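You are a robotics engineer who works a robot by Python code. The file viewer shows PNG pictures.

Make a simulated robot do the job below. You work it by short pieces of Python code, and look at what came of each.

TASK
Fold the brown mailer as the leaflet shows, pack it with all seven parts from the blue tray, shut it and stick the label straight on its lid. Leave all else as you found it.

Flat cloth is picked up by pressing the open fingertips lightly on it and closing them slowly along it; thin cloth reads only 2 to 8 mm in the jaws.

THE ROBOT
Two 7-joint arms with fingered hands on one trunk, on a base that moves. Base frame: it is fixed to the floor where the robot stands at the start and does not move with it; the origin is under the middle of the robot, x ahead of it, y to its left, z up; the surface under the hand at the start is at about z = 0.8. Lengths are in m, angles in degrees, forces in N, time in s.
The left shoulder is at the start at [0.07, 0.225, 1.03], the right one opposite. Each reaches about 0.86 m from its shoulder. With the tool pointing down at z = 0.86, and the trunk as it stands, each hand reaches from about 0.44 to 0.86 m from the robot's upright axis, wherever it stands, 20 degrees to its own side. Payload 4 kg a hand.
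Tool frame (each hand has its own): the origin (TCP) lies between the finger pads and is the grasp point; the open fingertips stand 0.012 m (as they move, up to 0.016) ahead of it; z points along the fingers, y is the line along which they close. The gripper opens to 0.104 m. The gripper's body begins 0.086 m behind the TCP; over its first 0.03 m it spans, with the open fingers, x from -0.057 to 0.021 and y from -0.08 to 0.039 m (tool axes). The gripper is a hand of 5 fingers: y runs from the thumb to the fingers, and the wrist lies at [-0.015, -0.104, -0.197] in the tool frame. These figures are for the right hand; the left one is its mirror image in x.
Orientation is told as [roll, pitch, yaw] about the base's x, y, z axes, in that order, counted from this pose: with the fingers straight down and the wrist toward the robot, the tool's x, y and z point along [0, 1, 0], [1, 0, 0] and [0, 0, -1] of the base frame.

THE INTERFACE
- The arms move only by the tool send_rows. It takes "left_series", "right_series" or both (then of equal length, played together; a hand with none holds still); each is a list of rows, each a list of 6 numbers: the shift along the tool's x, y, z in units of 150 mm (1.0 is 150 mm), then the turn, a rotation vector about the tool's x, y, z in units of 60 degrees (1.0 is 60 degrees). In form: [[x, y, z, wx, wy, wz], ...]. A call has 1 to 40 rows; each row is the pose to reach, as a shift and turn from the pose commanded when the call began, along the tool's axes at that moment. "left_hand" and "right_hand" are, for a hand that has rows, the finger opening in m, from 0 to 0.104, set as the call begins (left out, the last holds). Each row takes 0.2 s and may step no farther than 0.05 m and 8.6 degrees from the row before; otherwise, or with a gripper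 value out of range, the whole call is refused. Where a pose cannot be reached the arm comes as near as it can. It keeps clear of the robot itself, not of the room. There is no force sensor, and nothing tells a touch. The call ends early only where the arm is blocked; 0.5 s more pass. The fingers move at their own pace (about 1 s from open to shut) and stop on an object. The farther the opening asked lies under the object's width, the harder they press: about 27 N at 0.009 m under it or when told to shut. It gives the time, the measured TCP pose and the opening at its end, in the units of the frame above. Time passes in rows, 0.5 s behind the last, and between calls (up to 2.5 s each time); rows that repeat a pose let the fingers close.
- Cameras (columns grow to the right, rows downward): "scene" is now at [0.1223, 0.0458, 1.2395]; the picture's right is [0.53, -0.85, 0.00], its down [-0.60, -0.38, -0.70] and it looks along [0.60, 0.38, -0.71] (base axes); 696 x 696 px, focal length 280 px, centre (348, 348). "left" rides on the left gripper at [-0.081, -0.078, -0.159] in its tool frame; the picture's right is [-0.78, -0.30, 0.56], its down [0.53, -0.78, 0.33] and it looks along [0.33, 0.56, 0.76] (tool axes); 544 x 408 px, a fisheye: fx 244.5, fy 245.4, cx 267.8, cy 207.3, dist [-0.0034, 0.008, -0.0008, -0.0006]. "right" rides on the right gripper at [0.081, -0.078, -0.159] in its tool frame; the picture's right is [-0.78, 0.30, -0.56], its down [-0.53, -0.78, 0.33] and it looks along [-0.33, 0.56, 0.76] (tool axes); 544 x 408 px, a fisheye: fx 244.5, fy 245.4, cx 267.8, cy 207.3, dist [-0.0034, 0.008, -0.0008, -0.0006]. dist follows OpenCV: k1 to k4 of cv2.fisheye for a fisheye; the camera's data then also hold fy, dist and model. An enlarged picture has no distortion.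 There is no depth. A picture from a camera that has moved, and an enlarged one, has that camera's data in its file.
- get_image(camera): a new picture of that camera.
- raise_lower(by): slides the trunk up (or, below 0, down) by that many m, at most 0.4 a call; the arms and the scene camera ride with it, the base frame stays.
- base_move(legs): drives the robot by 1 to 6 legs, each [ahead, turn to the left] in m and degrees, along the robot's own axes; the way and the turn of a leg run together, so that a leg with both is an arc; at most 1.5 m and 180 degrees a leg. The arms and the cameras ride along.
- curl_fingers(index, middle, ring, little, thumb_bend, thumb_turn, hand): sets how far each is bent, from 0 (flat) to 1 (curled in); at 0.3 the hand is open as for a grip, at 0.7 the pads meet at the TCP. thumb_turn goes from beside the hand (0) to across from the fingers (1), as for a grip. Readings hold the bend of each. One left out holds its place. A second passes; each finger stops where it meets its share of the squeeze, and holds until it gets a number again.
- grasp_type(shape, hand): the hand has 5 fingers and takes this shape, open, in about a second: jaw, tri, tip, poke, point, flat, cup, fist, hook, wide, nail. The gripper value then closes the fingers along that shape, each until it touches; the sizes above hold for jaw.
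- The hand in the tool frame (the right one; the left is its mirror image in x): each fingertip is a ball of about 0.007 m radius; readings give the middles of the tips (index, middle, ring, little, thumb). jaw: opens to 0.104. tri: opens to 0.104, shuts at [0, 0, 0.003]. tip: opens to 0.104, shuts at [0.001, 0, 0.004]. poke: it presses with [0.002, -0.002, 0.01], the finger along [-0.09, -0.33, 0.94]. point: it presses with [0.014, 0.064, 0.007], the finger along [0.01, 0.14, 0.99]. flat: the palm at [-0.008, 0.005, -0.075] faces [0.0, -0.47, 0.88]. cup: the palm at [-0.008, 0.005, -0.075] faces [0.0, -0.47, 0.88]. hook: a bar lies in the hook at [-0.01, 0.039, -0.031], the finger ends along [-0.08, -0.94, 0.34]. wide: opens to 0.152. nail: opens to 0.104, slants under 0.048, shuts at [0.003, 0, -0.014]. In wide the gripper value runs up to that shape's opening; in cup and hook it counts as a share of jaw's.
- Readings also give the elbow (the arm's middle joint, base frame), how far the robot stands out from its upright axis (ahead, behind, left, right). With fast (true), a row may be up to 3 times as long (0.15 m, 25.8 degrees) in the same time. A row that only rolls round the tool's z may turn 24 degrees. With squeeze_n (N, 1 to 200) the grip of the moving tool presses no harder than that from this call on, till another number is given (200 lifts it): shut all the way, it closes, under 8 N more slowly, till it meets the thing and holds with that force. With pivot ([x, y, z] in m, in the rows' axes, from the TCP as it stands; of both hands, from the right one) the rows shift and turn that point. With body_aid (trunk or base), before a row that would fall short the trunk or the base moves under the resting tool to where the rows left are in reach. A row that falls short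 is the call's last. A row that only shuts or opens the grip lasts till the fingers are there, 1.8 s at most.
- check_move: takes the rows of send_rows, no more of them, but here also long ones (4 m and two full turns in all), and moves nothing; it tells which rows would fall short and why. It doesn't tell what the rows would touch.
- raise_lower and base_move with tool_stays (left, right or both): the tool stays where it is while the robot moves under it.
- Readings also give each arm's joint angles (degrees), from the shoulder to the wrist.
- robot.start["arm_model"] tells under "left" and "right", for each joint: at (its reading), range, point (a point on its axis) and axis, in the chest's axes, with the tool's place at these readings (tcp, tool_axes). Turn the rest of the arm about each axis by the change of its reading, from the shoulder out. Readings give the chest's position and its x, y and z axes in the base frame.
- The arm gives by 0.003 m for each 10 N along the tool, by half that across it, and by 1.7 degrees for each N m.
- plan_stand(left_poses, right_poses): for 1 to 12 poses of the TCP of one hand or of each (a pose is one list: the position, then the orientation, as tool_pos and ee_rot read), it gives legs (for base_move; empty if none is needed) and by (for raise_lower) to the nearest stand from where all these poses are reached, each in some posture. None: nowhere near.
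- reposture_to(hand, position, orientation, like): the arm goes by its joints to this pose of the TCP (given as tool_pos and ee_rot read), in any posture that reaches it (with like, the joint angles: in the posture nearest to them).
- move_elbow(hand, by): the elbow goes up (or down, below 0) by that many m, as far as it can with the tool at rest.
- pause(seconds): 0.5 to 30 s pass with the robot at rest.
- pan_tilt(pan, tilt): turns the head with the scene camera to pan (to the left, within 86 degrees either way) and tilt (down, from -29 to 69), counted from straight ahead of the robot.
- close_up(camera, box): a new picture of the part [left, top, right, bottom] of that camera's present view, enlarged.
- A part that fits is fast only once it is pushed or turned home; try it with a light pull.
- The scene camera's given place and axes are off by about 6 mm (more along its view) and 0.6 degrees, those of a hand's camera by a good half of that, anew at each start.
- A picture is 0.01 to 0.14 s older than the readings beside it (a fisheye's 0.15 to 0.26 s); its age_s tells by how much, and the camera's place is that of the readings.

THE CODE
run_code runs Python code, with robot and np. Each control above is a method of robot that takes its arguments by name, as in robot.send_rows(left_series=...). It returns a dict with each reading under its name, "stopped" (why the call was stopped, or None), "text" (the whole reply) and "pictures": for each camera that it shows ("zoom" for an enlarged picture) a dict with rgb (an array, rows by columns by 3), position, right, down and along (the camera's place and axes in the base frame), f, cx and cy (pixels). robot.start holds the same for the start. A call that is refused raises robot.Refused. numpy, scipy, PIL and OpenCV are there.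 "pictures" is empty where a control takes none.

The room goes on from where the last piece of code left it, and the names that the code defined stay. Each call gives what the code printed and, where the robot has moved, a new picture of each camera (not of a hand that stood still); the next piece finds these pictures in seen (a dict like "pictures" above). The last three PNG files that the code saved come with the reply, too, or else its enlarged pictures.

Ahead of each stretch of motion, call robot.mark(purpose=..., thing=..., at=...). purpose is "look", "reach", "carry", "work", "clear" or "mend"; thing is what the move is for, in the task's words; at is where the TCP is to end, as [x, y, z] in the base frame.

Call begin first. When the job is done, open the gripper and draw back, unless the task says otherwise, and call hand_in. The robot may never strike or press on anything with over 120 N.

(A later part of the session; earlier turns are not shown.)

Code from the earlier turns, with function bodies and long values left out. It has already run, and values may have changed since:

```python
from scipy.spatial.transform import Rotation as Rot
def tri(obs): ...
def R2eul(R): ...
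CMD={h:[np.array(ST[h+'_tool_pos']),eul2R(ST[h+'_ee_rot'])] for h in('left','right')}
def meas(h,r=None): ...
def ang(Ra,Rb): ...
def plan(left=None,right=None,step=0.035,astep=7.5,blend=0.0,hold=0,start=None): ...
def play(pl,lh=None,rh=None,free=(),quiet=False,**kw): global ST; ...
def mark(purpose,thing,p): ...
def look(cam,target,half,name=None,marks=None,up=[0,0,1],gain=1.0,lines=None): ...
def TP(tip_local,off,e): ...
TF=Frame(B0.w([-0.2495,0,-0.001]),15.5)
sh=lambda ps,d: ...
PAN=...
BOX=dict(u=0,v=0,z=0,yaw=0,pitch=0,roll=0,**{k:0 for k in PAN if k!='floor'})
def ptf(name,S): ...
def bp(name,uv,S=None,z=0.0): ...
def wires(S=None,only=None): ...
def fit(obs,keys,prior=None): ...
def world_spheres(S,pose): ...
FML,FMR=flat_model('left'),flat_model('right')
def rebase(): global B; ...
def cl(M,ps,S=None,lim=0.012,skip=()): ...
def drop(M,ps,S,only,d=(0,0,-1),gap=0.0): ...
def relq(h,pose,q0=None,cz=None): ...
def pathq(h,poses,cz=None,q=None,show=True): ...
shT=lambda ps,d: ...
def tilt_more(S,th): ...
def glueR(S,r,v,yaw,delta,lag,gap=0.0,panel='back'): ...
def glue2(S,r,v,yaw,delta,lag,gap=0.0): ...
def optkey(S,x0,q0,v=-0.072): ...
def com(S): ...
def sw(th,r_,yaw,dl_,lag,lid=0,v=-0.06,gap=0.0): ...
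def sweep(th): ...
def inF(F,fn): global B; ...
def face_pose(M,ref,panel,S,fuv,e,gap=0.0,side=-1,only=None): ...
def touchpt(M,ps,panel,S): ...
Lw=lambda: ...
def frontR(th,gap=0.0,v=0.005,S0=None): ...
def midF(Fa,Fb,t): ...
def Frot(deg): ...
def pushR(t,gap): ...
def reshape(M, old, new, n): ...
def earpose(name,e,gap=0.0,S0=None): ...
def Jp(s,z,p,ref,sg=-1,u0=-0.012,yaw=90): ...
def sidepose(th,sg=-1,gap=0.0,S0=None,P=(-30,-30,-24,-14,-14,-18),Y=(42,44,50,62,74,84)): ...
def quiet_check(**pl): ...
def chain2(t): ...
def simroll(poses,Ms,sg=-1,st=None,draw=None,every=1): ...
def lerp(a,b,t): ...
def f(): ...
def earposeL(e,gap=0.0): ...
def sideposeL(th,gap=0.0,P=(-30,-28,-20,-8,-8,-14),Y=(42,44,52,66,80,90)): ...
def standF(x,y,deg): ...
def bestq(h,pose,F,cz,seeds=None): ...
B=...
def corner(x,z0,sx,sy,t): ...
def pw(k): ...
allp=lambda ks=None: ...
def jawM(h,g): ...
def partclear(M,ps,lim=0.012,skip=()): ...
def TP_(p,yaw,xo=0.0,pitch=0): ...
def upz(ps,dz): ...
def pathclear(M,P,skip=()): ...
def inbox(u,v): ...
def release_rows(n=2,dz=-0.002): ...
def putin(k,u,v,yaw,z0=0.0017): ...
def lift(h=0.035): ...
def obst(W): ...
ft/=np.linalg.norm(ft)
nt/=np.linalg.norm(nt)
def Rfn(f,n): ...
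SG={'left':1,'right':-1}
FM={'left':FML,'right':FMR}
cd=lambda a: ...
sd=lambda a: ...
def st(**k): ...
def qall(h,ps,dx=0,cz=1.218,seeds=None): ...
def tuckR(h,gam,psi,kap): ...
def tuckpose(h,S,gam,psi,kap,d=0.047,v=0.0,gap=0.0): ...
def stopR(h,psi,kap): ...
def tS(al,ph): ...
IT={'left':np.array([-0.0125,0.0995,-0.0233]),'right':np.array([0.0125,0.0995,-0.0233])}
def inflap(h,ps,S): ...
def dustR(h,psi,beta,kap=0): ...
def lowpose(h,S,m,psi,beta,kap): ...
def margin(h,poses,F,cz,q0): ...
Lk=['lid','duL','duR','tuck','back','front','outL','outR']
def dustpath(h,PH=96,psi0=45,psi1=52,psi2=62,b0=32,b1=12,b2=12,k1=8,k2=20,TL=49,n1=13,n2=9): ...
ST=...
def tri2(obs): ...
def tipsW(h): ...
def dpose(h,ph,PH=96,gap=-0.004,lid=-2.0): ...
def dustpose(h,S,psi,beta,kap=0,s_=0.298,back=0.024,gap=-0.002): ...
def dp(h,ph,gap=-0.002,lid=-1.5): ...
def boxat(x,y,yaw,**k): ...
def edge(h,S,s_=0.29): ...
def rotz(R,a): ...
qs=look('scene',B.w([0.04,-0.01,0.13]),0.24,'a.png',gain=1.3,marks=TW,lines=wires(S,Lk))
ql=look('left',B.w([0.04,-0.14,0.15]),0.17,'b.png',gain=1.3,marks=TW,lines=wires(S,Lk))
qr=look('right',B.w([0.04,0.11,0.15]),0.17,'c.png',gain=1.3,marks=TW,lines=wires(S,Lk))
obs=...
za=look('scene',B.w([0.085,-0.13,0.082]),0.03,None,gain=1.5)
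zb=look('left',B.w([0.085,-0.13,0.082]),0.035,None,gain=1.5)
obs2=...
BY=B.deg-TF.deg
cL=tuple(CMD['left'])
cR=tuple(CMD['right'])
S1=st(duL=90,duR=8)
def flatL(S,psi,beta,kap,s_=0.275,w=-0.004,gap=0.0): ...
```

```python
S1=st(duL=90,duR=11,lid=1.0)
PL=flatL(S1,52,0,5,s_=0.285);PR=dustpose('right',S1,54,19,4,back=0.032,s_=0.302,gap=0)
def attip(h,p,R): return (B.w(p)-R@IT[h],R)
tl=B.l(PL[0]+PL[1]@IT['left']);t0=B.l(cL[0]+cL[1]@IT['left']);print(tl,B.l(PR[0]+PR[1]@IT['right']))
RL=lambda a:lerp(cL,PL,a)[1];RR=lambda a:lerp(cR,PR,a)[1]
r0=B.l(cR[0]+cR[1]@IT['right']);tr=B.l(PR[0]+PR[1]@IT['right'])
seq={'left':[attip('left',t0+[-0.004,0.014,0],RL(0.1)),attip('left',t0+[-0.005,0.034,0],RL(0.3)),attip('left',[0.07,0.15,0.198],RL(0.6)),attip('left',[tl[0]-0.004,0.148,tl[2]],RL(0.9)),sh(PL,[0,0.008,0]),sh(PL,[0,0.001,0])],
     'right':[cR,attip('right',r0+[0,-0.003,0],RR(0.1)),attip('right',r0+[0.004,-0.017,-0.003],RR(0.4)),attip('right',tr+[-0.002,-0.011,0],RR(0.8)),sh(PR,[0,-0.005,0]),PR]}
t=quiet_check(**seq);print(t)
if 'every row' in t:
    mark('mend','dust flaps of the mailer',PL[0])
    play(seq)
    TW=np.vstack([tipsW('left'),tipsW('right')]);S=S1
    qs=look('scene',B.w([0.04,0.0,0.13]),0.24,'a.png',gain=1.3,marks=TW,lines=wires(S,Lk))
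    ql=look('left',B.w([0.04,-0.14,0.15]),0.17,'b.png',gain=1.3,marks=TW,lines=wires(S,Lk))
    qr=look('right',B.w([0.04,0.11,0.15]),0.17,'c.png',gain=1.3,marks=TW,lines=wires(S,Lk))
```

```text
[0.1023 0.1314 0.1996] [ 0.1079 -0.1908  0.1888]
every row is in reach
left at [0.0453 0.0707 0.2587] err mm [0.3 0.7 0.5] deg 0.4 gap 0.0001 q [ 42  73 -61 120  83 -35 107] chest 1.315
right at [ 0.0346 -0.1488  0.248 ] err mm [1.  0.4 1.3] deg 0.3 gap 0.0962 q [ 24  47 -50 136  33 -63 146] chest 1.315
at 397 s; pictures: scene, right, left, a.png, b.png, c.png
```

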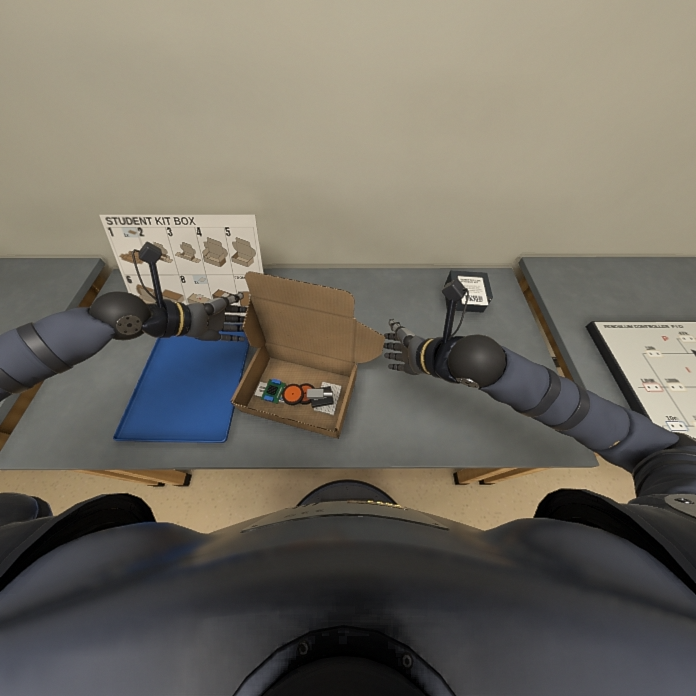

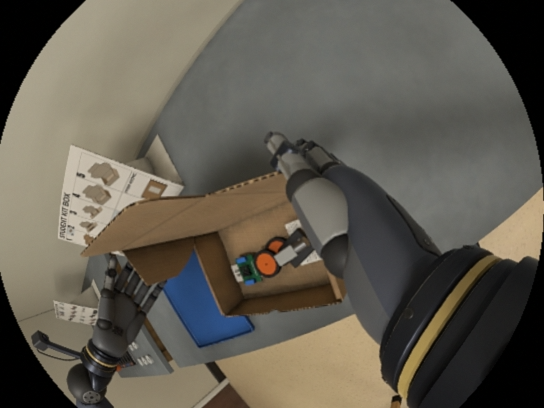

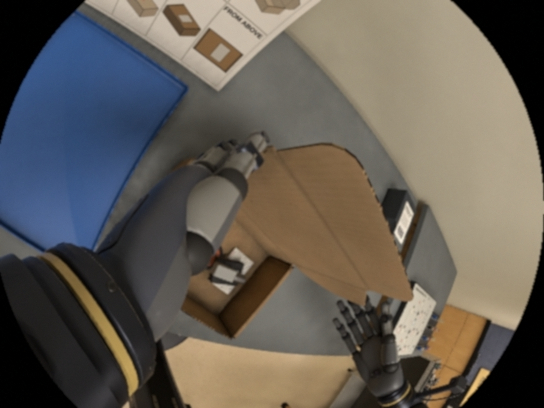

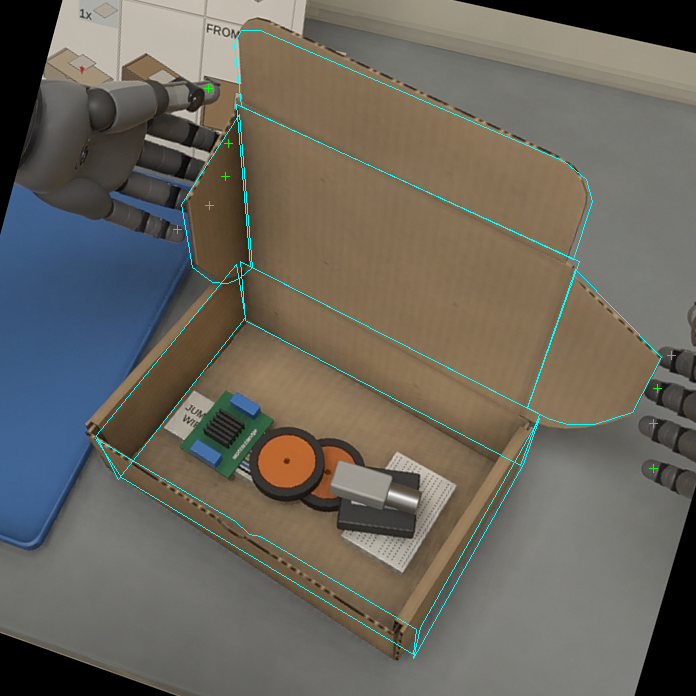

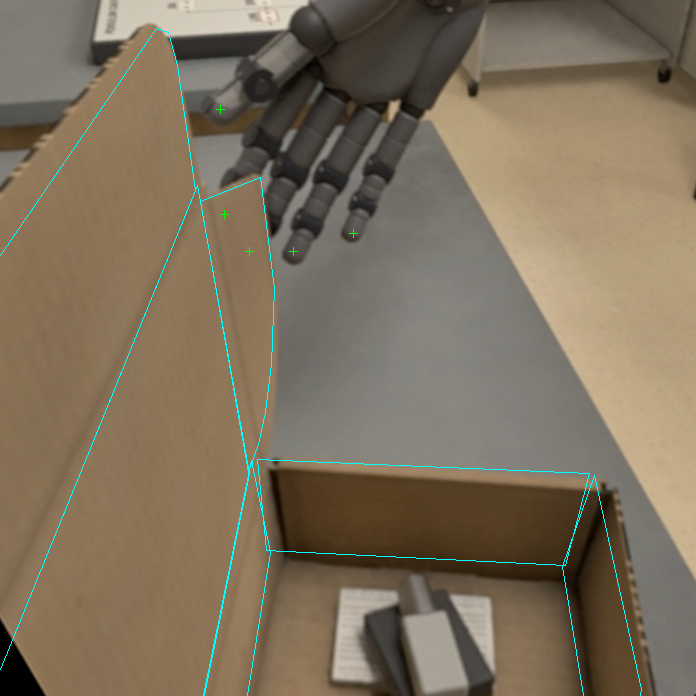

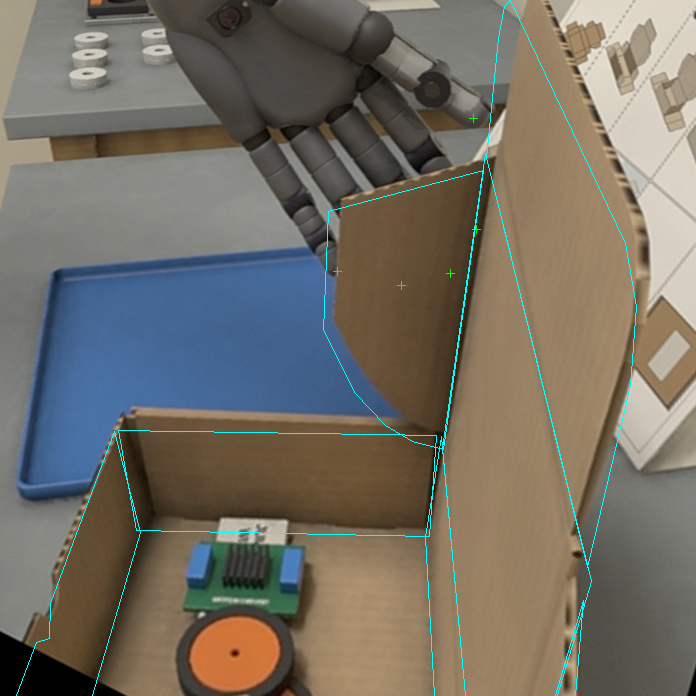

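```python
obs=[(qs,187,196,'duL',(0.303,0.1885)),(qs,657,359,'duR',(0.303,-0.1885)),(qs,266,19,'tuck',(0.405,0.097)),(qs,570,160,'tuck',(0.405,-0.097)),(qs,239,95,'lid',(0.334,0.1215)),(qs,575,263,'lid',(0.334,-0.1215)),
(qs,85,428,'front',(-0.1645,0.131)),(qs,400,637,'front',(-0.1645,-0.131)),(qs,112,470,'front',(-0.0865,0.131)),(qs,398,660,'front',(-0.0865,-0.131)),
(ql,261,177,'duR',(0.303,-0.1885)),(ql,277,292,'duR',(0.238,-0.1885)),(ql,616,489,'front',(-0.1645,-0.131)),
(qr,342,200,'duL',(0.303,0.1885)),(qr,334,320,'duL',(0.238,0.1885)),(qr,123,413,'front',(-0.1645,0.131)),(qr,576,553,'lid',(0.334,-0.1215))]
BOX.update(duL=90,duR=12)
fit(obs,['u','v','yaw','lid','duL','duR','tuck'])
rebase();BY=B.deg-TF.deg;print(TF.l(B.w([0,0,0])),BY)
for h in SG: print(h,cl(FM[h],meas(h),BOX,0.02),inflap(h,meas(h),BOX).round(4),touchpt(FM[h],meas(h),'duL' if h=='left' else 'duR',BOX))
cL=tuple(CMD['left']);cR=tuple(CMD['right'])
A_=[0.15,0.3,0.47,0.65,0.83,1.0];G_=[0.2,0.45,0.68,0.84,0.94,1.0]
def mv(h,c,d,dy=0):
    R=rotz(c[1],dy);return (c[0]+c[1]@IT[h]+B.R@np.array(d)-R@IT[h],R)
seq={'left':[mv('left',cL,[0,-0.032*a,0],2*g) for a,g in zip(A_,G_)],'right':[mv('right',cR,[-0.018*g,0.003*a,0]) for a,g in zip(A_,G_)]}
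t=quiet_check(**seq);print(t)
if 'every row' in t:
    mark('work','dust flaps of the mailer',seq['right'][-1][0])
    play(seq)
    TW=np.vstack([tipsW('left'),tipsW('right')])
    qs=look('scene',B.w([0.04,-0.02,0.13]),0.24,'a.png',gain=1.3,marks=TW)
    ql=look('left',B.w([0.04,-0.14,0.15]),0.17,'b.png',gain=1.3,marks=TW)
    qr=look('right',B.w([0.04,0.09,0.15]),0.17,'c.png',gain=1.3,marks=TW)
```

```text
{'u': -0.0032, 'v': 0.0064, 'yaw': -2.3, 'lid': -0.9, 'duL': 92.3, 'duR': 6.5, 'tuck': 0.8} res mm [2.3 1.5 1.1 3.8 1.2 0.4 1.8 3.2 0.6 2.4 1.5 1.4 1.3 2.2 2.3 4.3 4.8]
[0.1823 0.1316 0.001 ] -15.62566333296825
left {'lid': 2, 'tuck': 13, 'duL': 0} [ 0.2884  0.1214 -0.012 ] (23, [0.276, 0.142])
right {'duR': 3} [ 0.2795 -0.1897 -0.0269] (24, [0.27, -0.2])
every row is in reach
left at [0.0484 0.0353 0.2601] err mm [0.5 3.7 1.9] deg 1.4 gap 0.0001 q [ 41  70 -61 124  67 -37 123] chest 1.315
right at [ 0.026  -0.154   0.2471] err mm [ 0.9 -3.1  0.4] deg 1.3 gap 0.0962 q [ 22  46 -51 139  29 -67 148] chest 1.315
at 399 s; pictures: scene, right, left, a.png, b.png, c.png
```

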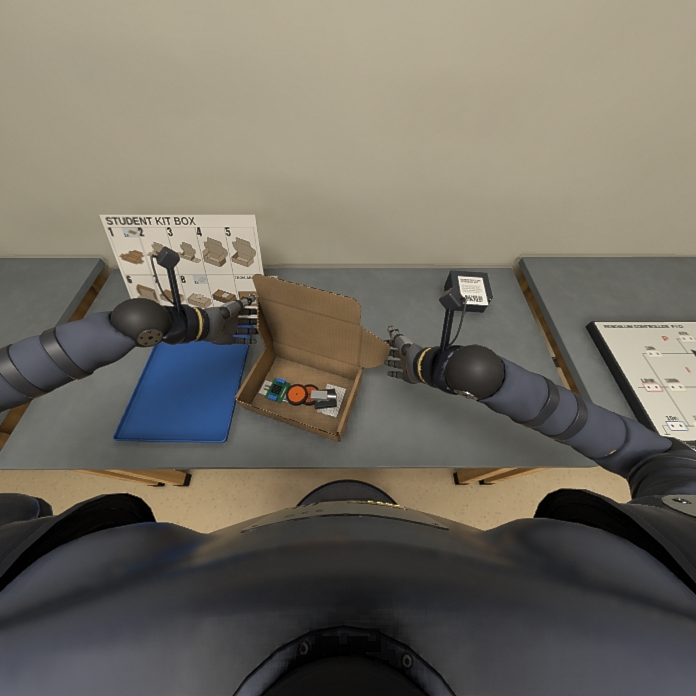

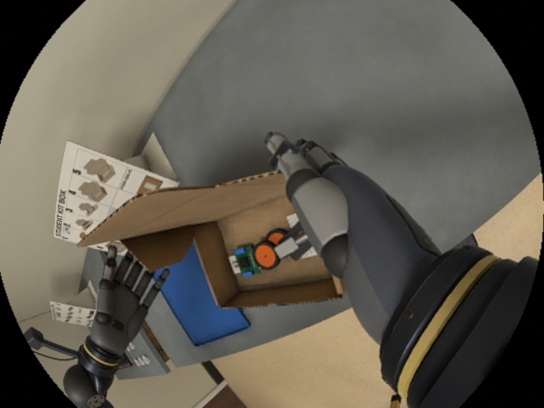

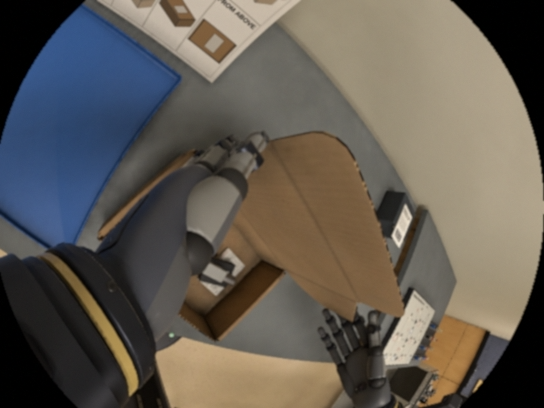

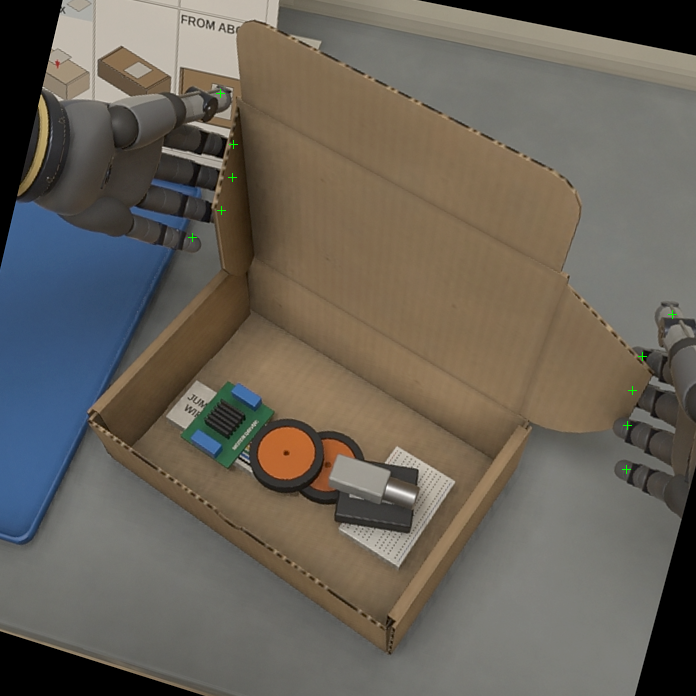

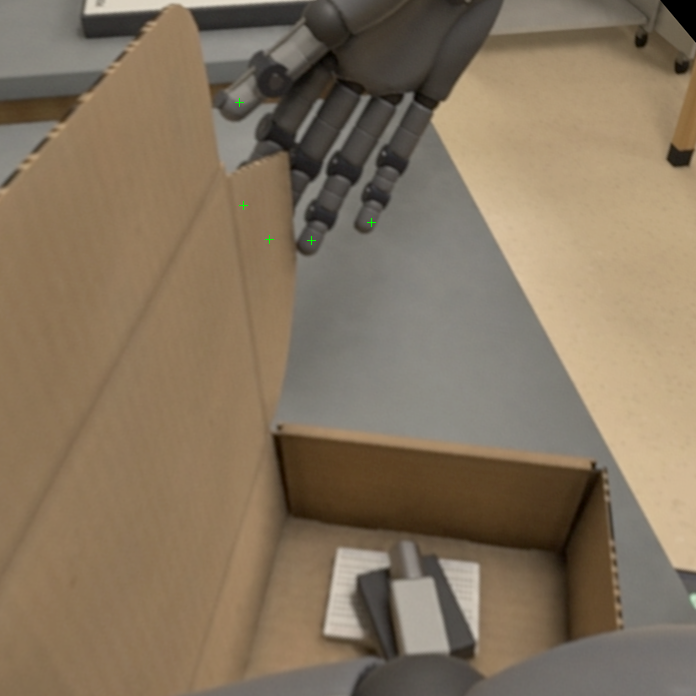

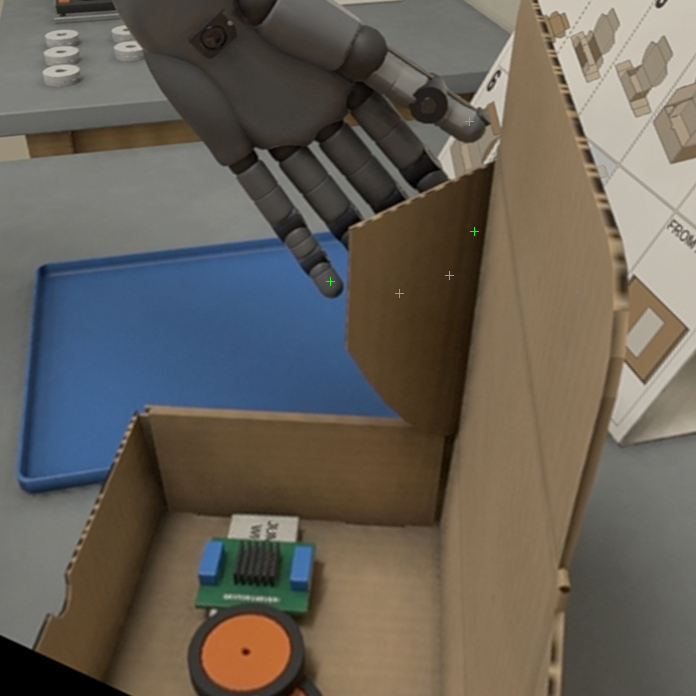

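```python
obs=[(qs,216,208,'duL',(0.303,0.1885)),(qs,651,373,'duR',(0.303,-0.1885)),(qs,266,23,'tuck',(0.405,0.097)),(qs,559,170,'tuck',(0.405,-0.097)),(qs,238,97,'lid',(0.334,0.1215)),(qs,568,275,'lid',(0.334,-0.1215)),
(qs,89,416,'front',(-0.1645,0.131)),(qs,392,630,'front',(-0.1645,-0.131)),(qs,115,460,'front',(-0.0865,0.131)),(qs,390,654,'front',(-0.0865,-0.131)),
(ql,288,152,'duR',(0.303,-0.1885)),(ql,296,262,'duR',(0.238,-0.1885)),(ql,607,468,'front',(-0.1645,-0.131)),
(qr,350,228,'duL',(0.303,0.1885)),(qr,347,346,'duL',(0.238,0.1885)),(qr,138,412,'front',(-0.1645,0.131)),(qr,565,572,'lid',(0.334,-0.1215))]
BOX.update(duL=100,duR=12)
fit(obs,['u','v','yaw','lid','duL','duR','tuck'])
rebase();BY=B.deg-TF.deg;print(TF.l(B.w([0,0,0])),BY)
for h in SG: print(h,cl(FM[h],meas(h),BOX,0.02),inflap(h,meas(h),BOX).round(4),touchpt(FM[h],meas(h),'duL' if h=='left' else 'duR',BOX))
print('front-left corner',TF.l(B.w([-0.088,0.134,0])))
S0=st(duL=84,duR=10,lid=0)
def wallL(S,psi,beta,kap,u=0.0,z=0.04,gap=0.0):
    Rf,t=ptf('floor',S);R=rotz(dustR('left',psi,beta,kap),S['yaw']);n=B.R.T@R@nt
    return sh(drop(FML,TP(Rf@np.array([u,0.20,z])+t,IT['left'],R),S,['outL','front','spL'],d=n),-n*gap)
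for psi in(50,60):
  for u in(0.0,-0.02):
    for beta in(0,-10):
        p=wallL(S0,psi,beta,2,u,0.05);print(psi,u,beta,B.l(p[0]+p[1]@IT['left']),touchpt(FML,p,'outL',S0),cl(FML,p,S0,0.02),relq('left',p)[0].round())
```

```text
{'u': 0.0007, 'v': -0.0114, 'yaw': -3.6, 'lid': 1.8, 'duL': 110.8, 'duR': 7.7, 'tuck': -0.9} res mm [2.2 1.2 0.9 0.5 1.2 0.8 1.2 2.  2.3 1.7 3.  1.6 1.5 2.2 3.9 2.  6.8]
[0.1799 0.1205 0.001 ] -19.22575273134418
left {'lid': -4, 'tuck': 6, 'duL': -6} [ 0.2908  0.1238 -0.0033] (19, [0.267, 0.134])
right {'duR': -9} [ 0.278  -0.1738 -0.0239] (25, [0.273, -0.187])
front-left corner [0.141 0.276 0.001]
50 0.0 0 [0.     0.1439 0.052 ] (23, [-0.021, 0.174]) {'floor': 15, 'front': 3, 'feL': 3, 'beL': 8, 'outL': 0, 'spL': 1, 'inL': 7, 'table': 14, 'tray': 13} [ 14.  74. -61. 112.  94. -14.  70.]
50 0.0 -10 [0.0071 0.1598 0.0514] (121, [-0.087, 0.223]) {'front': 2, 'feL': 4, 'outL': 0, 'spL': 0, 'inL': 6, 'table': 13, 'tray': 12} [ -2.  68. -41. 114.  61. -18. 104.]
50 -0.02 0 [-0.02    0.1439  0.052 ] (23, [-0.041, 0.174]) {'floor': 15, 'front': 4, 'feL': 3, 'outL': 0, 'spL': 1, 'inL': 7, 'table': 14, 'tray': 7} [ 10.  76. -59. 113.  98. -12.  65.]
50 -0.02 -10 [-0.0123  0.1566  0.0515] (66, [-0.089, 0.178]) {'floor': 18, 'front': 2, 'feL': 3, 'outL': 0, 'spL': 2, 'inL': 7, 'table': 13, 'tray': 9} [ -9.  69. -36. 116.  59. -17. 105.]
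60 0.0 0 [0.     0.1437 0.052 ] (23, [-0.023, 0.178]) {'front': 5, 'feL': 3, 'beL': 8, 'outL': 0, 'spL': 1, 'inL': 7, 'table': 20, 'tray': 17} [ 22.  72. -61. 112.  86. -29.  86.]
60 0.0 -10 [0.0077 0.1564 0.0515] (71, [-0.076, 0.21]) {'front': 9, 'feL': 3, 'beL': 17, 'outL': 0, 'spL': 0, 'inL': 7, 'table': 20, 'tray': 19} [ 14.  70. -52. 114.  68. -29. 108.]
60 -0.02 0 [-0.02    0.1437  0.052 ] (23, [-0.043, 0.178]) {'front': 4, 'feL': 3, 'outL': 0, 'spL': 1, 'inL': 7, 'table': 20, 'tray': 12} [ 20.  75. -62. 115.  86. -26.  85.]
60 -0.02 -10 [-0.0123  0.1561  0.0515] (66, [-0.089, 0.191]) {'front': 2, 'feL': 3, 'outL': 0, 'spL': 4, 'inL': 7, 'table': 20, 'tray': 13} [ 11.  73. -52. 117.  67. -26. 109.]
at 399 s; pictures: none, as the robot has not moved
```

```python
cL=tuple(CMD['left']);cR=tuple(CMD['right'])
b0=TF.l(B.w([0,0,0]))
W0=wallL(S0,60,-11,2,-0.008,0.056,gap=0.012)
Se=boxat(0.200,0.062,-8,duL=84,duR=6,lid=0)
W1=wallL(Se,60,0,2,-0.008,0.056,gap=-0.001)
print('corner move',TF.l(bp('outL',(-0.088,0.19),Se)[0])-TF.l(bp('outL',(-0.088,0.19),S0)[0]),'hand move',TF.l(W1[0])-TF.l(W0[0]),ang(W0[1],W1[1]))
def dposeS(h,S,psi,beta,kap,s_=0.30,back=0.028,gap=0.0):
    s=SG[h];k='duL' if s>0 else 'duR';R=rotz(dustR(h,psi,beta,kap),S['yaw'])
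    e=B.l(bp(k,(s_,s*0.1885),S,-0.0008)[0]);n=B.R.T@R@nt
    return sh(drop(FM[h],TP(e-n*0.05,IT[h]-ft*back,R),S,[k],d=n),-n*gap)
R1=dposeS('right',Se,50,42,0,gap=0.035)
LW=[sh(cL,[0,0.04,0]),sh(W0,[0.02,0.012,0.06]),W0]
RW=[sh(cR,[0,-0.03,0]),sh(R1,[-0.02,-0.02,0]),R1]
pa=plan(left=LW,right=RW,step=0.035,blend=0.02)
pb_={'left':[lerp(W0,W1,a) for a in (0.12,0.27,0.43,0.59,0.75,0.9,1.0)],'right':[R1]*7}
seq={h:pa[h]+pb_[h] for h in SG};print(len(seq['left']),quiet_check(**seq))
for p in pa['left']: print(cl(FML,p,S0,0.012),end=' ')
print();print([cl(FMR,p,S0,0.012) for p in pa['right']],cl(FMR,R1,Se,0.05))
for h in SG: pathq(h,seq[h][::3])
```

```text
corner move [-0.0091 -0.0691  0.    ] hand move [-0.022  -0.0769  0.0006] 0.44826197622587266
15 every row is in reach
{'lid': 4, 'duL': -10} {'duL': 12} {} {} {} {} {} {'outL': 12, 'spL': 12, 'tray': 7} 
[{'duR': -3}, {}, {}, {}, {}, {}, {}, {}] {'duR': 35}
[ 41  71 -60 122  73 -36 117] er 0.000 mg 22 elbow [-0.38  0.31  0.43]
[ 35  77 -62 119  80 -32 109] er 0.000 mg 24 elbow [-0.41  0.31  0.45]
[ 27  76 -66 116  72 -25 110] er 0.000 mg 27 elbow [-0.41  0.31  0.43]
[ 23  73 -64 117  61 -25 119] er 0.000 mg 26 elbow [-0.41  0.3   0.41]
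[ 17  68 -59 121  48 -31 129] er 0.000 mg 22 elbow [-0.41  0.29  0.38]
[ 15  45 -43 140  31 -66 142] er 0.000 mg 4 elbow [-0.07 -0.62  0.28]
[ 18  63 -40 131  63 -47 114] er 0.000 mg 12 elbow [-0.06 -0.68  0.37]
[ 27  64 -41 115  92 -51  77] er 0.000 mg 28 elbow [-0.04 -0.68  0.38]
[ 29  62 -41 113  91 -53  77] er 0.000 mg 30 elbow [-0.03 -0.67  0.37]
[ 29  62 -41 113  91 -53  77] er 0.000 mg 30 elbow [-0.03 -0.67  0.37]
at 399 s; pictures: scene
```

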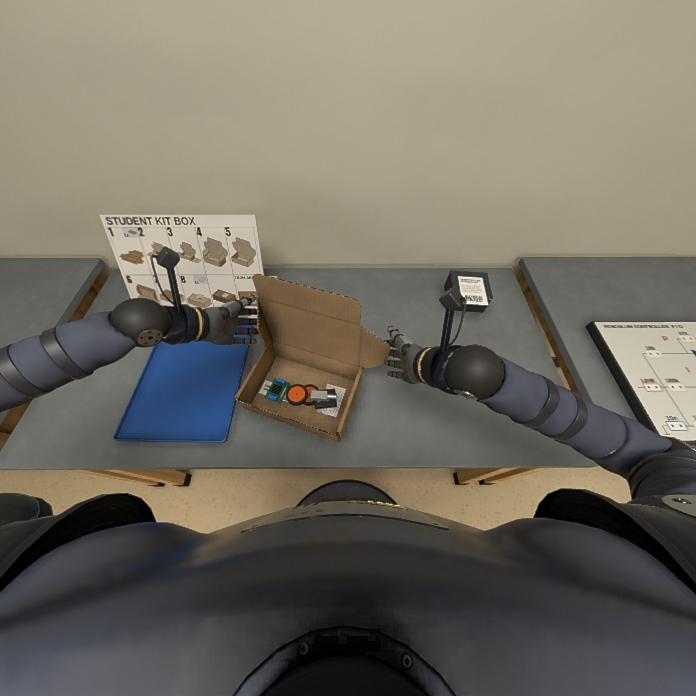

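```python
W1=shT(W1,[0.009,0,0])
mark('mend','mailer',W1[0])
pb_={'left':[lerp(W0,W1,a) for a in (0.12,0.27,0.43,0.59,0.75,0.9,1.0)],'right':[R1]*7}
seq={h:pa[h]+pb_[h] for h in SG}
play(seq)
TW=np.vstack([tipsW('left'),tipsW('right')])
qs=look('scene',B.w([0.06,-0.06,0.13]),0.25,'a.png',gain=1.3,marks=TW,lines=wires(Se,Lk))
ql=look('left',B.w([0.05,-0.1,0.14]),0.2,'b.png',gain=1.3,marks=TW,lines=wires(Se,Lk))
qr=look('right',B.w([0.04,-0.03,0.13]),0.2,'c.png',gain=1.3,marks=TW,lines=wires(Se,Lk))
```

```text
left at [-0.0243  0.02    0.1214] err mm [0.3 0.7 0.7] deg 0.3 gap 0.0961 q [ 22  66 -64 122  43 -32 136] chest 1.316
right at [ 0.1238 -0.2345  0.2443] err mm [-0.7 -0.4  2.2] deg 0.3 gap 0.0962 q [ 35  64 -50 113  94 -49  77] chest 1.316
at 402 s; pictures: scene, right, left, a.png, b.png, c.png
```

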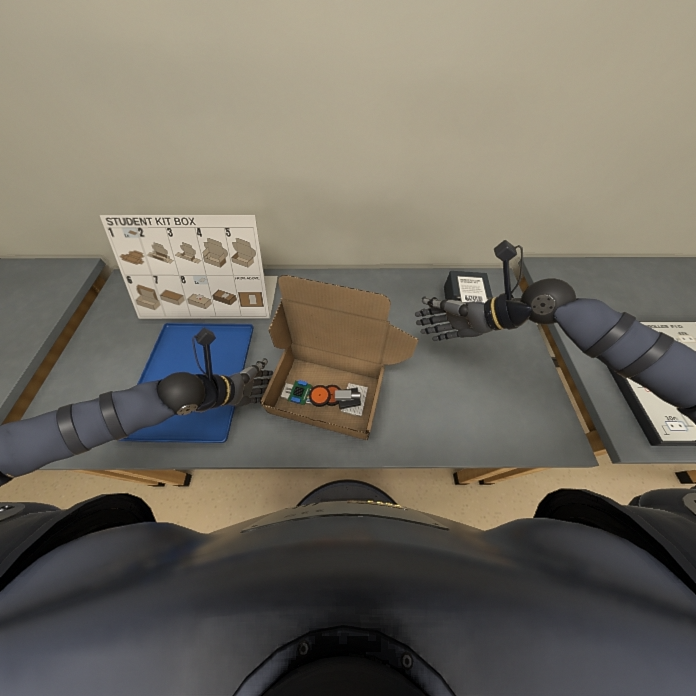

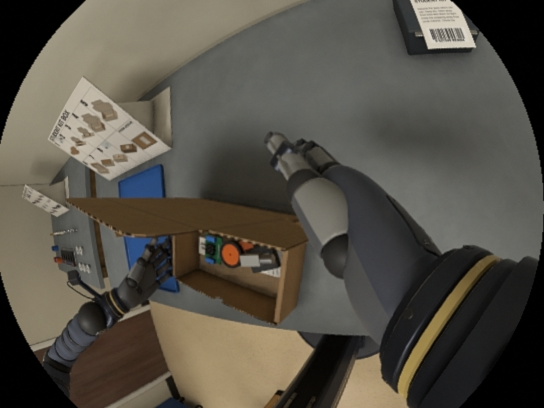

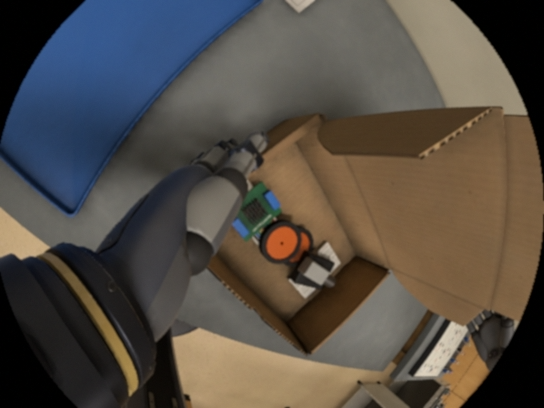

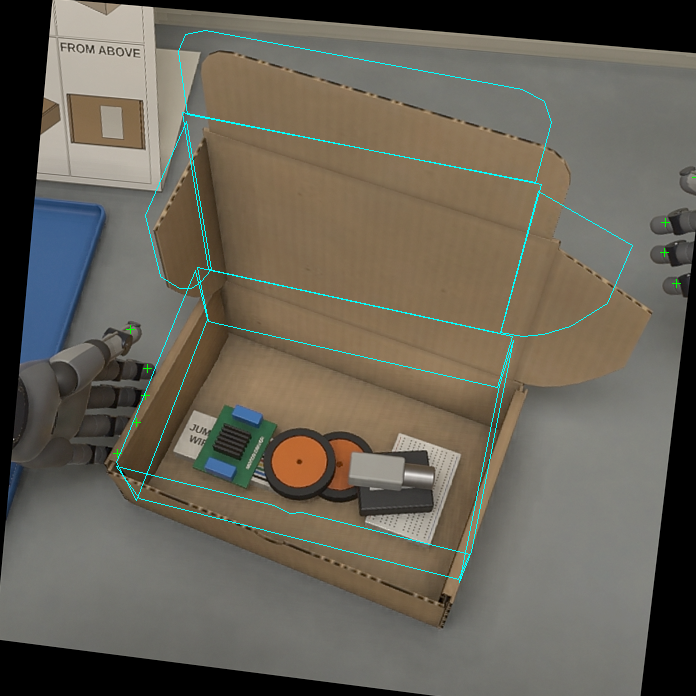

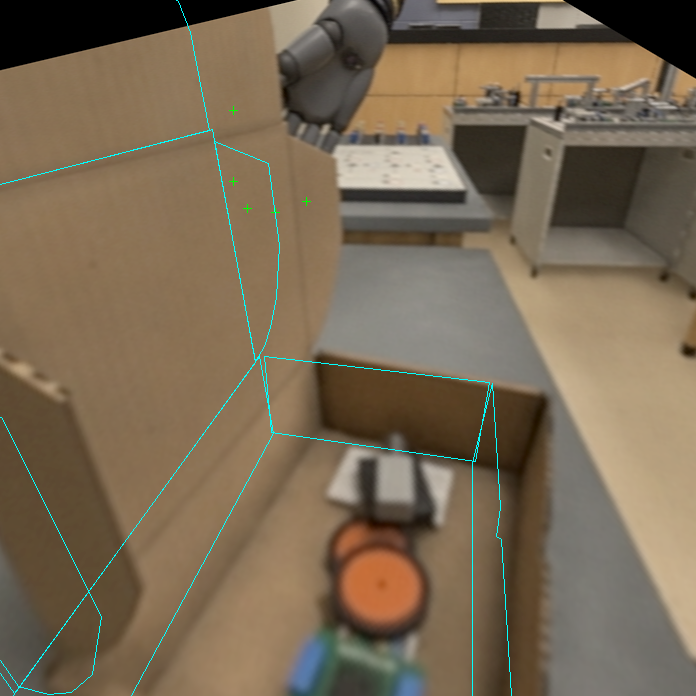

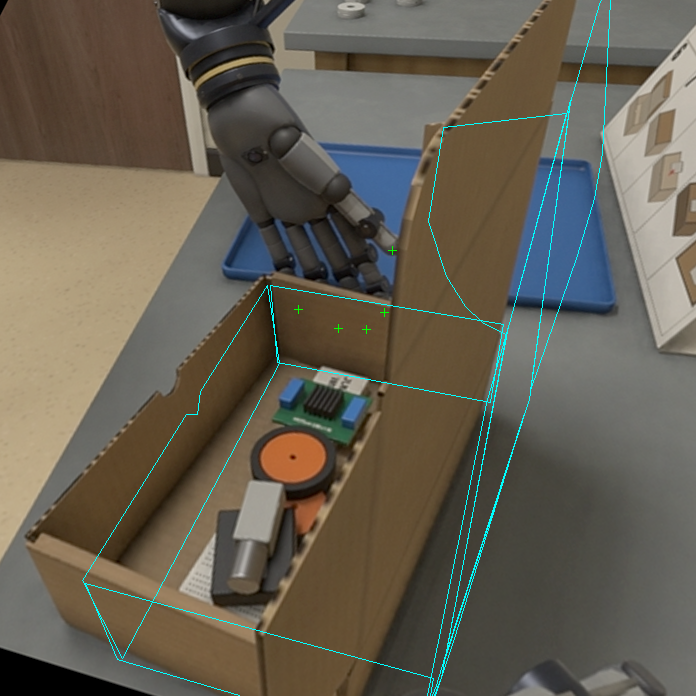

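```python
obs=[(qs,154,229,'duL',(0.303,0.1885)),(qs,652,313,'duR',(0.303,-0.1885)),(qs,233,52,'tuck',(0.405,0.097)),(qs,543,146,'tuck',(0.405,-0.097)),(qs,204,129,'lid',(0.334,0.1215)),(qs,560,241,'lid',(0.334,-0.1215)),
(qs,107,469,'front',(-0.1645,0.131)),(qs,448,606,'front',(-0.1645,-0.131)),(qs,131,506,'front',(-0.0865,0.131)),(qs,443,628,'front',(-0.0865,-0.131)),
(ql,334,154,'duR',(0.303,-0.1885)),(ql,341,244,'duR',(0.238,-0.1885)),(ql,550,394,'front',(-0.1645,-0.131)),(ql,68,402,'duL',(0.303,0.1885)),(ql,143,586,'duL',(0.238,0.1885)),
(qr,425,125,'duL',(0.303,0.1885)),(qr,266,276,'front',(-0.1645,0.131)),(qr,27,542,'front',(-0.1645,-0.131)),(qr,261,630,'duR',(0.303,-0.1885)),(qr,382,392,'lid',(0.334,-0.1215))]
BOX.update(duL=85,duR=6,u=0.015,v=-0.06,yaw=5)
fit(obs,['u','v','yaw','lid','duL','duR','tuck'])
rebase();BY=B.deg-TF.deg;print(TF.l(B.w([0,0,0])),BY)
for h in SG: print(h,cl(FM[h],meas(h),BOX,0.02),B.l(tipsW(h)).round(3).tolist())
```

```text
{'u': 0.0169, 'v': -0.0578, 'yaw': 3.7, 'lid': 0.9, 'duL': 83.1, 'duR': 5.8, 'tuck': -1.6} res mm [0.  2.3 2.1 1.  0.1 0.9 1.3 1.2 2.7 3.1 6.1 0.3 1.9 0.5 2.7 4.9 3.8 3.5 3.3 5.7]
[0.1768 0.0603 0.001 ] -15.510818952884579
left {'front': 7, 'feL': 2, 'beL': 14, 'outL': -1, 'spL': -1, 'inL': 5} [[0.002, 0.15, 0.061], [-0.012, 0.149, 0.041], [-0.035, 0.145, 0.037], [-0.067, 0.141, 0.049], [0.004, 0.154, 0.115]]
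right {} [[0.183, -0.185, 0.196], [0.177, -0.192, 0.172], [0.158, -0.207, 0.166], [0.139, -0.235, 0.171], [0.179, -0.189, 0.249]]
at 402 s; pictures: none, as the robot has not moved
```

```python
cL=tuple(CMD['left']);cR=tuple(CMD['right']);b0=TF.l(B.w([0,0,0]))
cpt=np.array([-0.075,0.134,0.06])
def pivS(dy,dx=0.0,**k):
    Q=Rot.from_euler('z',dy,degrees=True).as_matrix();t=cpt-Q@cpt+B.R.T@TF.R@np.array([dx,0,0]);return st(u=t[0],v=t[1],yaw=dy,**k)
sched=[(6,0,0,0,48,0.03),(6,0,0,0,46,0.012),(6,0,0,0,45,0.0),(10,3,0,0,45,-0.002),(16,7,0,0,43,-0.003),(24,10,0,0,40,-0.004),(33,11,1,0.001,36,-0.004),(42,11,3,0.003,32,-0.004),(51,10,5.5,0.006,27,-0.004),(59,9,8,0.009,23,-0.004),(66,8,10,0.011,19,-0.004),(70,8,11,0.012,17,-0.004)]
seq={'left':[],'right':[]}
for ph,tl_,dy,dx,be,gp in sched:
    S=pivS(dy,dx,duR=ph,lid=0.9+tl_)
    seq['right'].append(dposeS('right',S,50+ph/25,be,max(0,ph-20)/10,gap=gp))
    w=B.w(cpt);Q=Rot.from_euler('z',max(0,dy-5),degrees=True).as_matrix()
    seq['left'].append((w+Q@(cL[0]-w)+TF.R@np.array([dx,0,0]),Q@cL[1]))
seq['right'].insert(0,lerp(cR,seq['right'][0],0.45));seq['left'].insert(0,cL)
print([TF.l(p[0]+p[1]@IT['right']).round(3).tolist() for p in [cR]+seq['right']])
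t=quiet_check(**seq);print(t)
if 'every row' in t:
    mark('work','dust flaps of the mailer',seq['right'][-1][0])
    play(seq)
    TW=np.vstack([tipsW('left'),tipsW('right')])
    qs=look('scene',B.w([0.05,0,0.13]),0.25,'a.png',gain=1.3,marks=TW,lines=wires(S,Lk))
    ql=look('left',B.w([0.05,-0.05,0.14]),0.2,'b.png',gain=1.3,marks=TW,lines=wires(S,Lk))
    qr=look('right',B.w([0.02,0.05,0.13]),0.2,'c.png',gain=1.3,marks=TW,lines=wires(S,Lk))
```

```text
[[0.307, -0.164, 0.192], [0.282, -0.167, 0.192], [0.252, -0.169, 0.192], [0.242, -0.155, 0.192], [0.236, -0.145, 0.192], [0.224, -0.14, 0.192], [0.208, -0.135, 0.19], [0.194, -0.128, 0.187], [0.191, -0.121, 0.185], [0.198, -0.113, 0.184], [0.211, -0.103, 0.184], [0.225, -0.092, 0.185], [0.236, -0.083, 0.185], [0.24, -0.078, 0.185]]
every row is in reach
left at [-0.0205  0.0875  0.1218] err mm [-1.1  0.3  1.1] deg 0.4 gap 0.0961 q [ 20  64 -61 121  38 -36 143] chest 1.315
right at [ 0.0177 -0.0913  0.2433] err mm [-0.  -3.2  1.7] deg 0.7 gap 0.0 q [ 24  51 -51 136  38 -55 139] chest 1.315
at 406 s; pictures: scene, right, left, a.png, b.png, c.png
```

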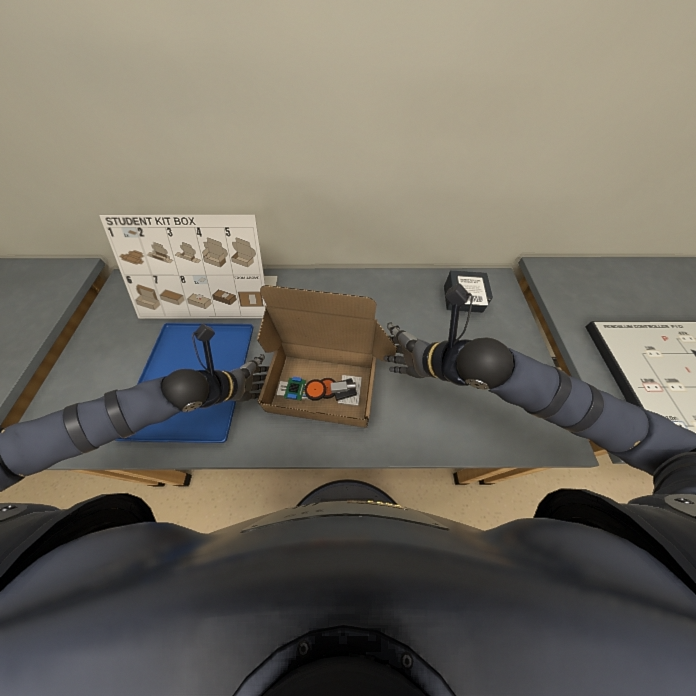

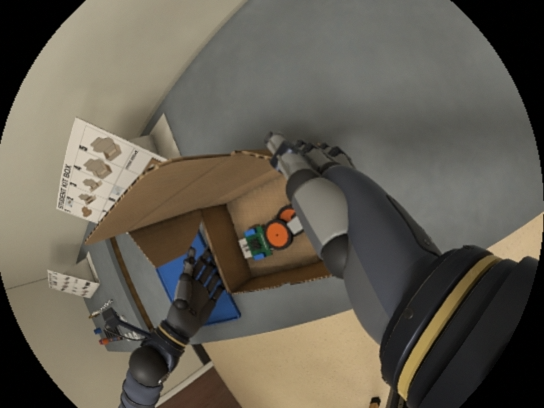

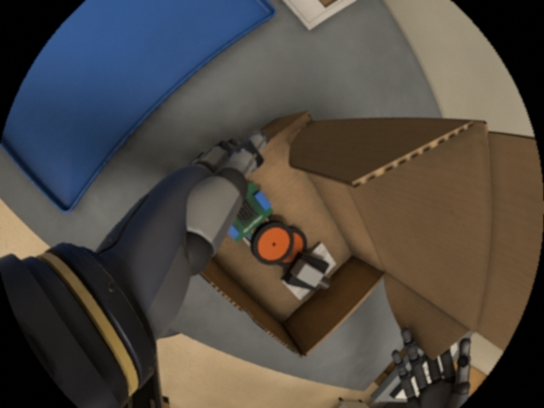

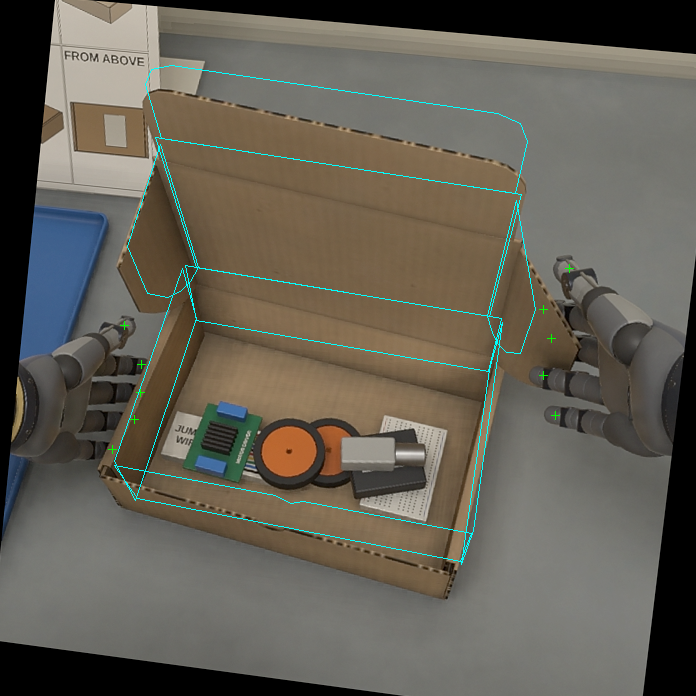

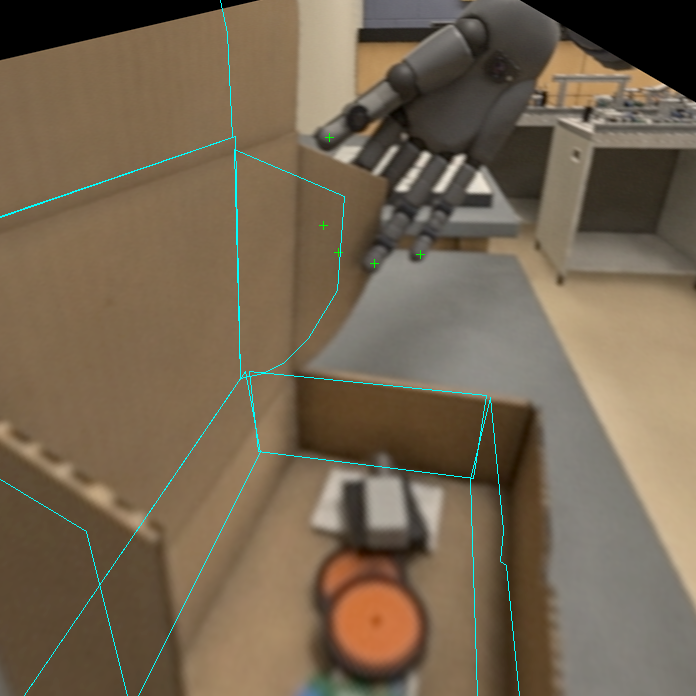

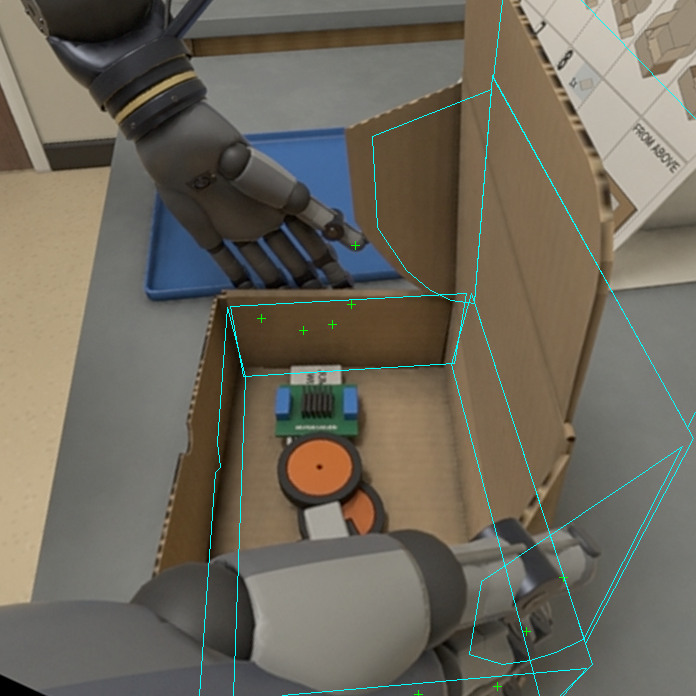

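```python
obs=[(qs,118,263,'duL',(0.303,0.1885)),(qs,578,338,'duR',(0.303,-0.1885)),(qs,168,91,'tuck',(0.405,0.097)),(qs,497,160,'tuck',(0.405,-0.097)),(qs,155,160,'lid',(0.334,0.1215)),(qs,521,240,'lid',(0.334,-0.1215)),
(qs,99,471,'front',(-0.1645,0.131)),(qs,455,574,'front',(-0.1645,-0.131)),(qs,122,505,'front',(-0.0865,0.131)),(qs,447,600,'front',(-0.0865,-0.131)),
(ql,388,178,'duR',(0.303,-0.1885)),(ql,538,404,'front',(-0.1645,-0.131)),(ql,157,537,'duL',(0.303,0.1885)),(ql,298,133,'lid',(0.334,-0.1215)),
(qr,346,128,'duL',(0.303,0.1885)),(qr,217,294,'front',(-0.1645,0.131)),(qr,571,435,'lid',(0.334,-0.1215))]
BOX.update(duL=83,duR=35,u=0.015,v=0.0,yaw=8,lid=14)
fit(obs,['u','v','yaw','lid','duL','duR','tuck'])
rebase();BY=B.deg-TF.deg;print(TF.l(B.w([0,0,0])),BY)
Rr,tr_=ptf('duR',BOX)
print(((B.l(tipsW('right'))-tr_)@Rr).round(3));print(ST['right_fingertips'],ST['right_bend'])
print(((B.l(world_spheres(FMR,meas('right'))[[8,14,18,28,34,41,50,56,61],:3])-tr_)@Rr).round(3))
print(cl(FML,meas('left'),BOX,0.02))
look('scene',B.w([0.04,-0.16,0.17]),0.1,'a.png',gain=1.4)
look('left',B.w([0.04,-0.16,0.15]),0.1,'b.png',gain=1.4)
look('right',B.w([0.04,-0.16,0.17]),0.1,'c.png',gain=1.4)
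```

```text
{'u': 0.0151, 'v': 0.0179, 'yaw': 6.2, 'lid': 10.5, 'duL': 82.2, 'duR': 40.9, 'tuck': -1.4} res mm [0.5 3.3 0.7 1.  2.7 0.3 2.9 3.  2.3 3.6 7.6 4.1 4.  3.  6.7 4.8 6.7]
[0.1962 0.0736 0.001 ] -9.297004180262142
[[ 0.277 -0.15  -0.008]
 [ 0.257 -0.164 -0.007]
 [ 0.254 -0.182  0.012]
 [ 0.263 -0.211  0.027]
 [ 0.332 -0.153 -0.015]]
[[0.0113, 0.097, -0.0244], [-0.0097, 0.1093, -0.0273], [-0.0327, 0.0967, -0.0247], [-0.0552, 0.0749, -0.036], [0.0412, 0.0568, -0.0469]] [0.0, 0.0, 0.01, 0.0, 0.32, 0.0]
[[ 0.301 -0.166 -0.003]
 [ 0.321 -0.179  0.002]
 [ 0.334 -0.188  0.005]
 [ 0.284 -0.177  0.006]
 [ 0.304 -0.19   0.01 ]
 [ 0.248 -0.179  0.011]
 [ 0.28  -0.196  0.016]
 [ 0.301 -0.207  0.019]
 [ 0.259 -0.209  0.026]]
{'front': 12, 'feL': -5, 'beL': 6, 'duL': 16, 'outL': -8, 'spL': -8, 'inL': -2}
at 406 s; pictures: a.png, b.png, c.png
```

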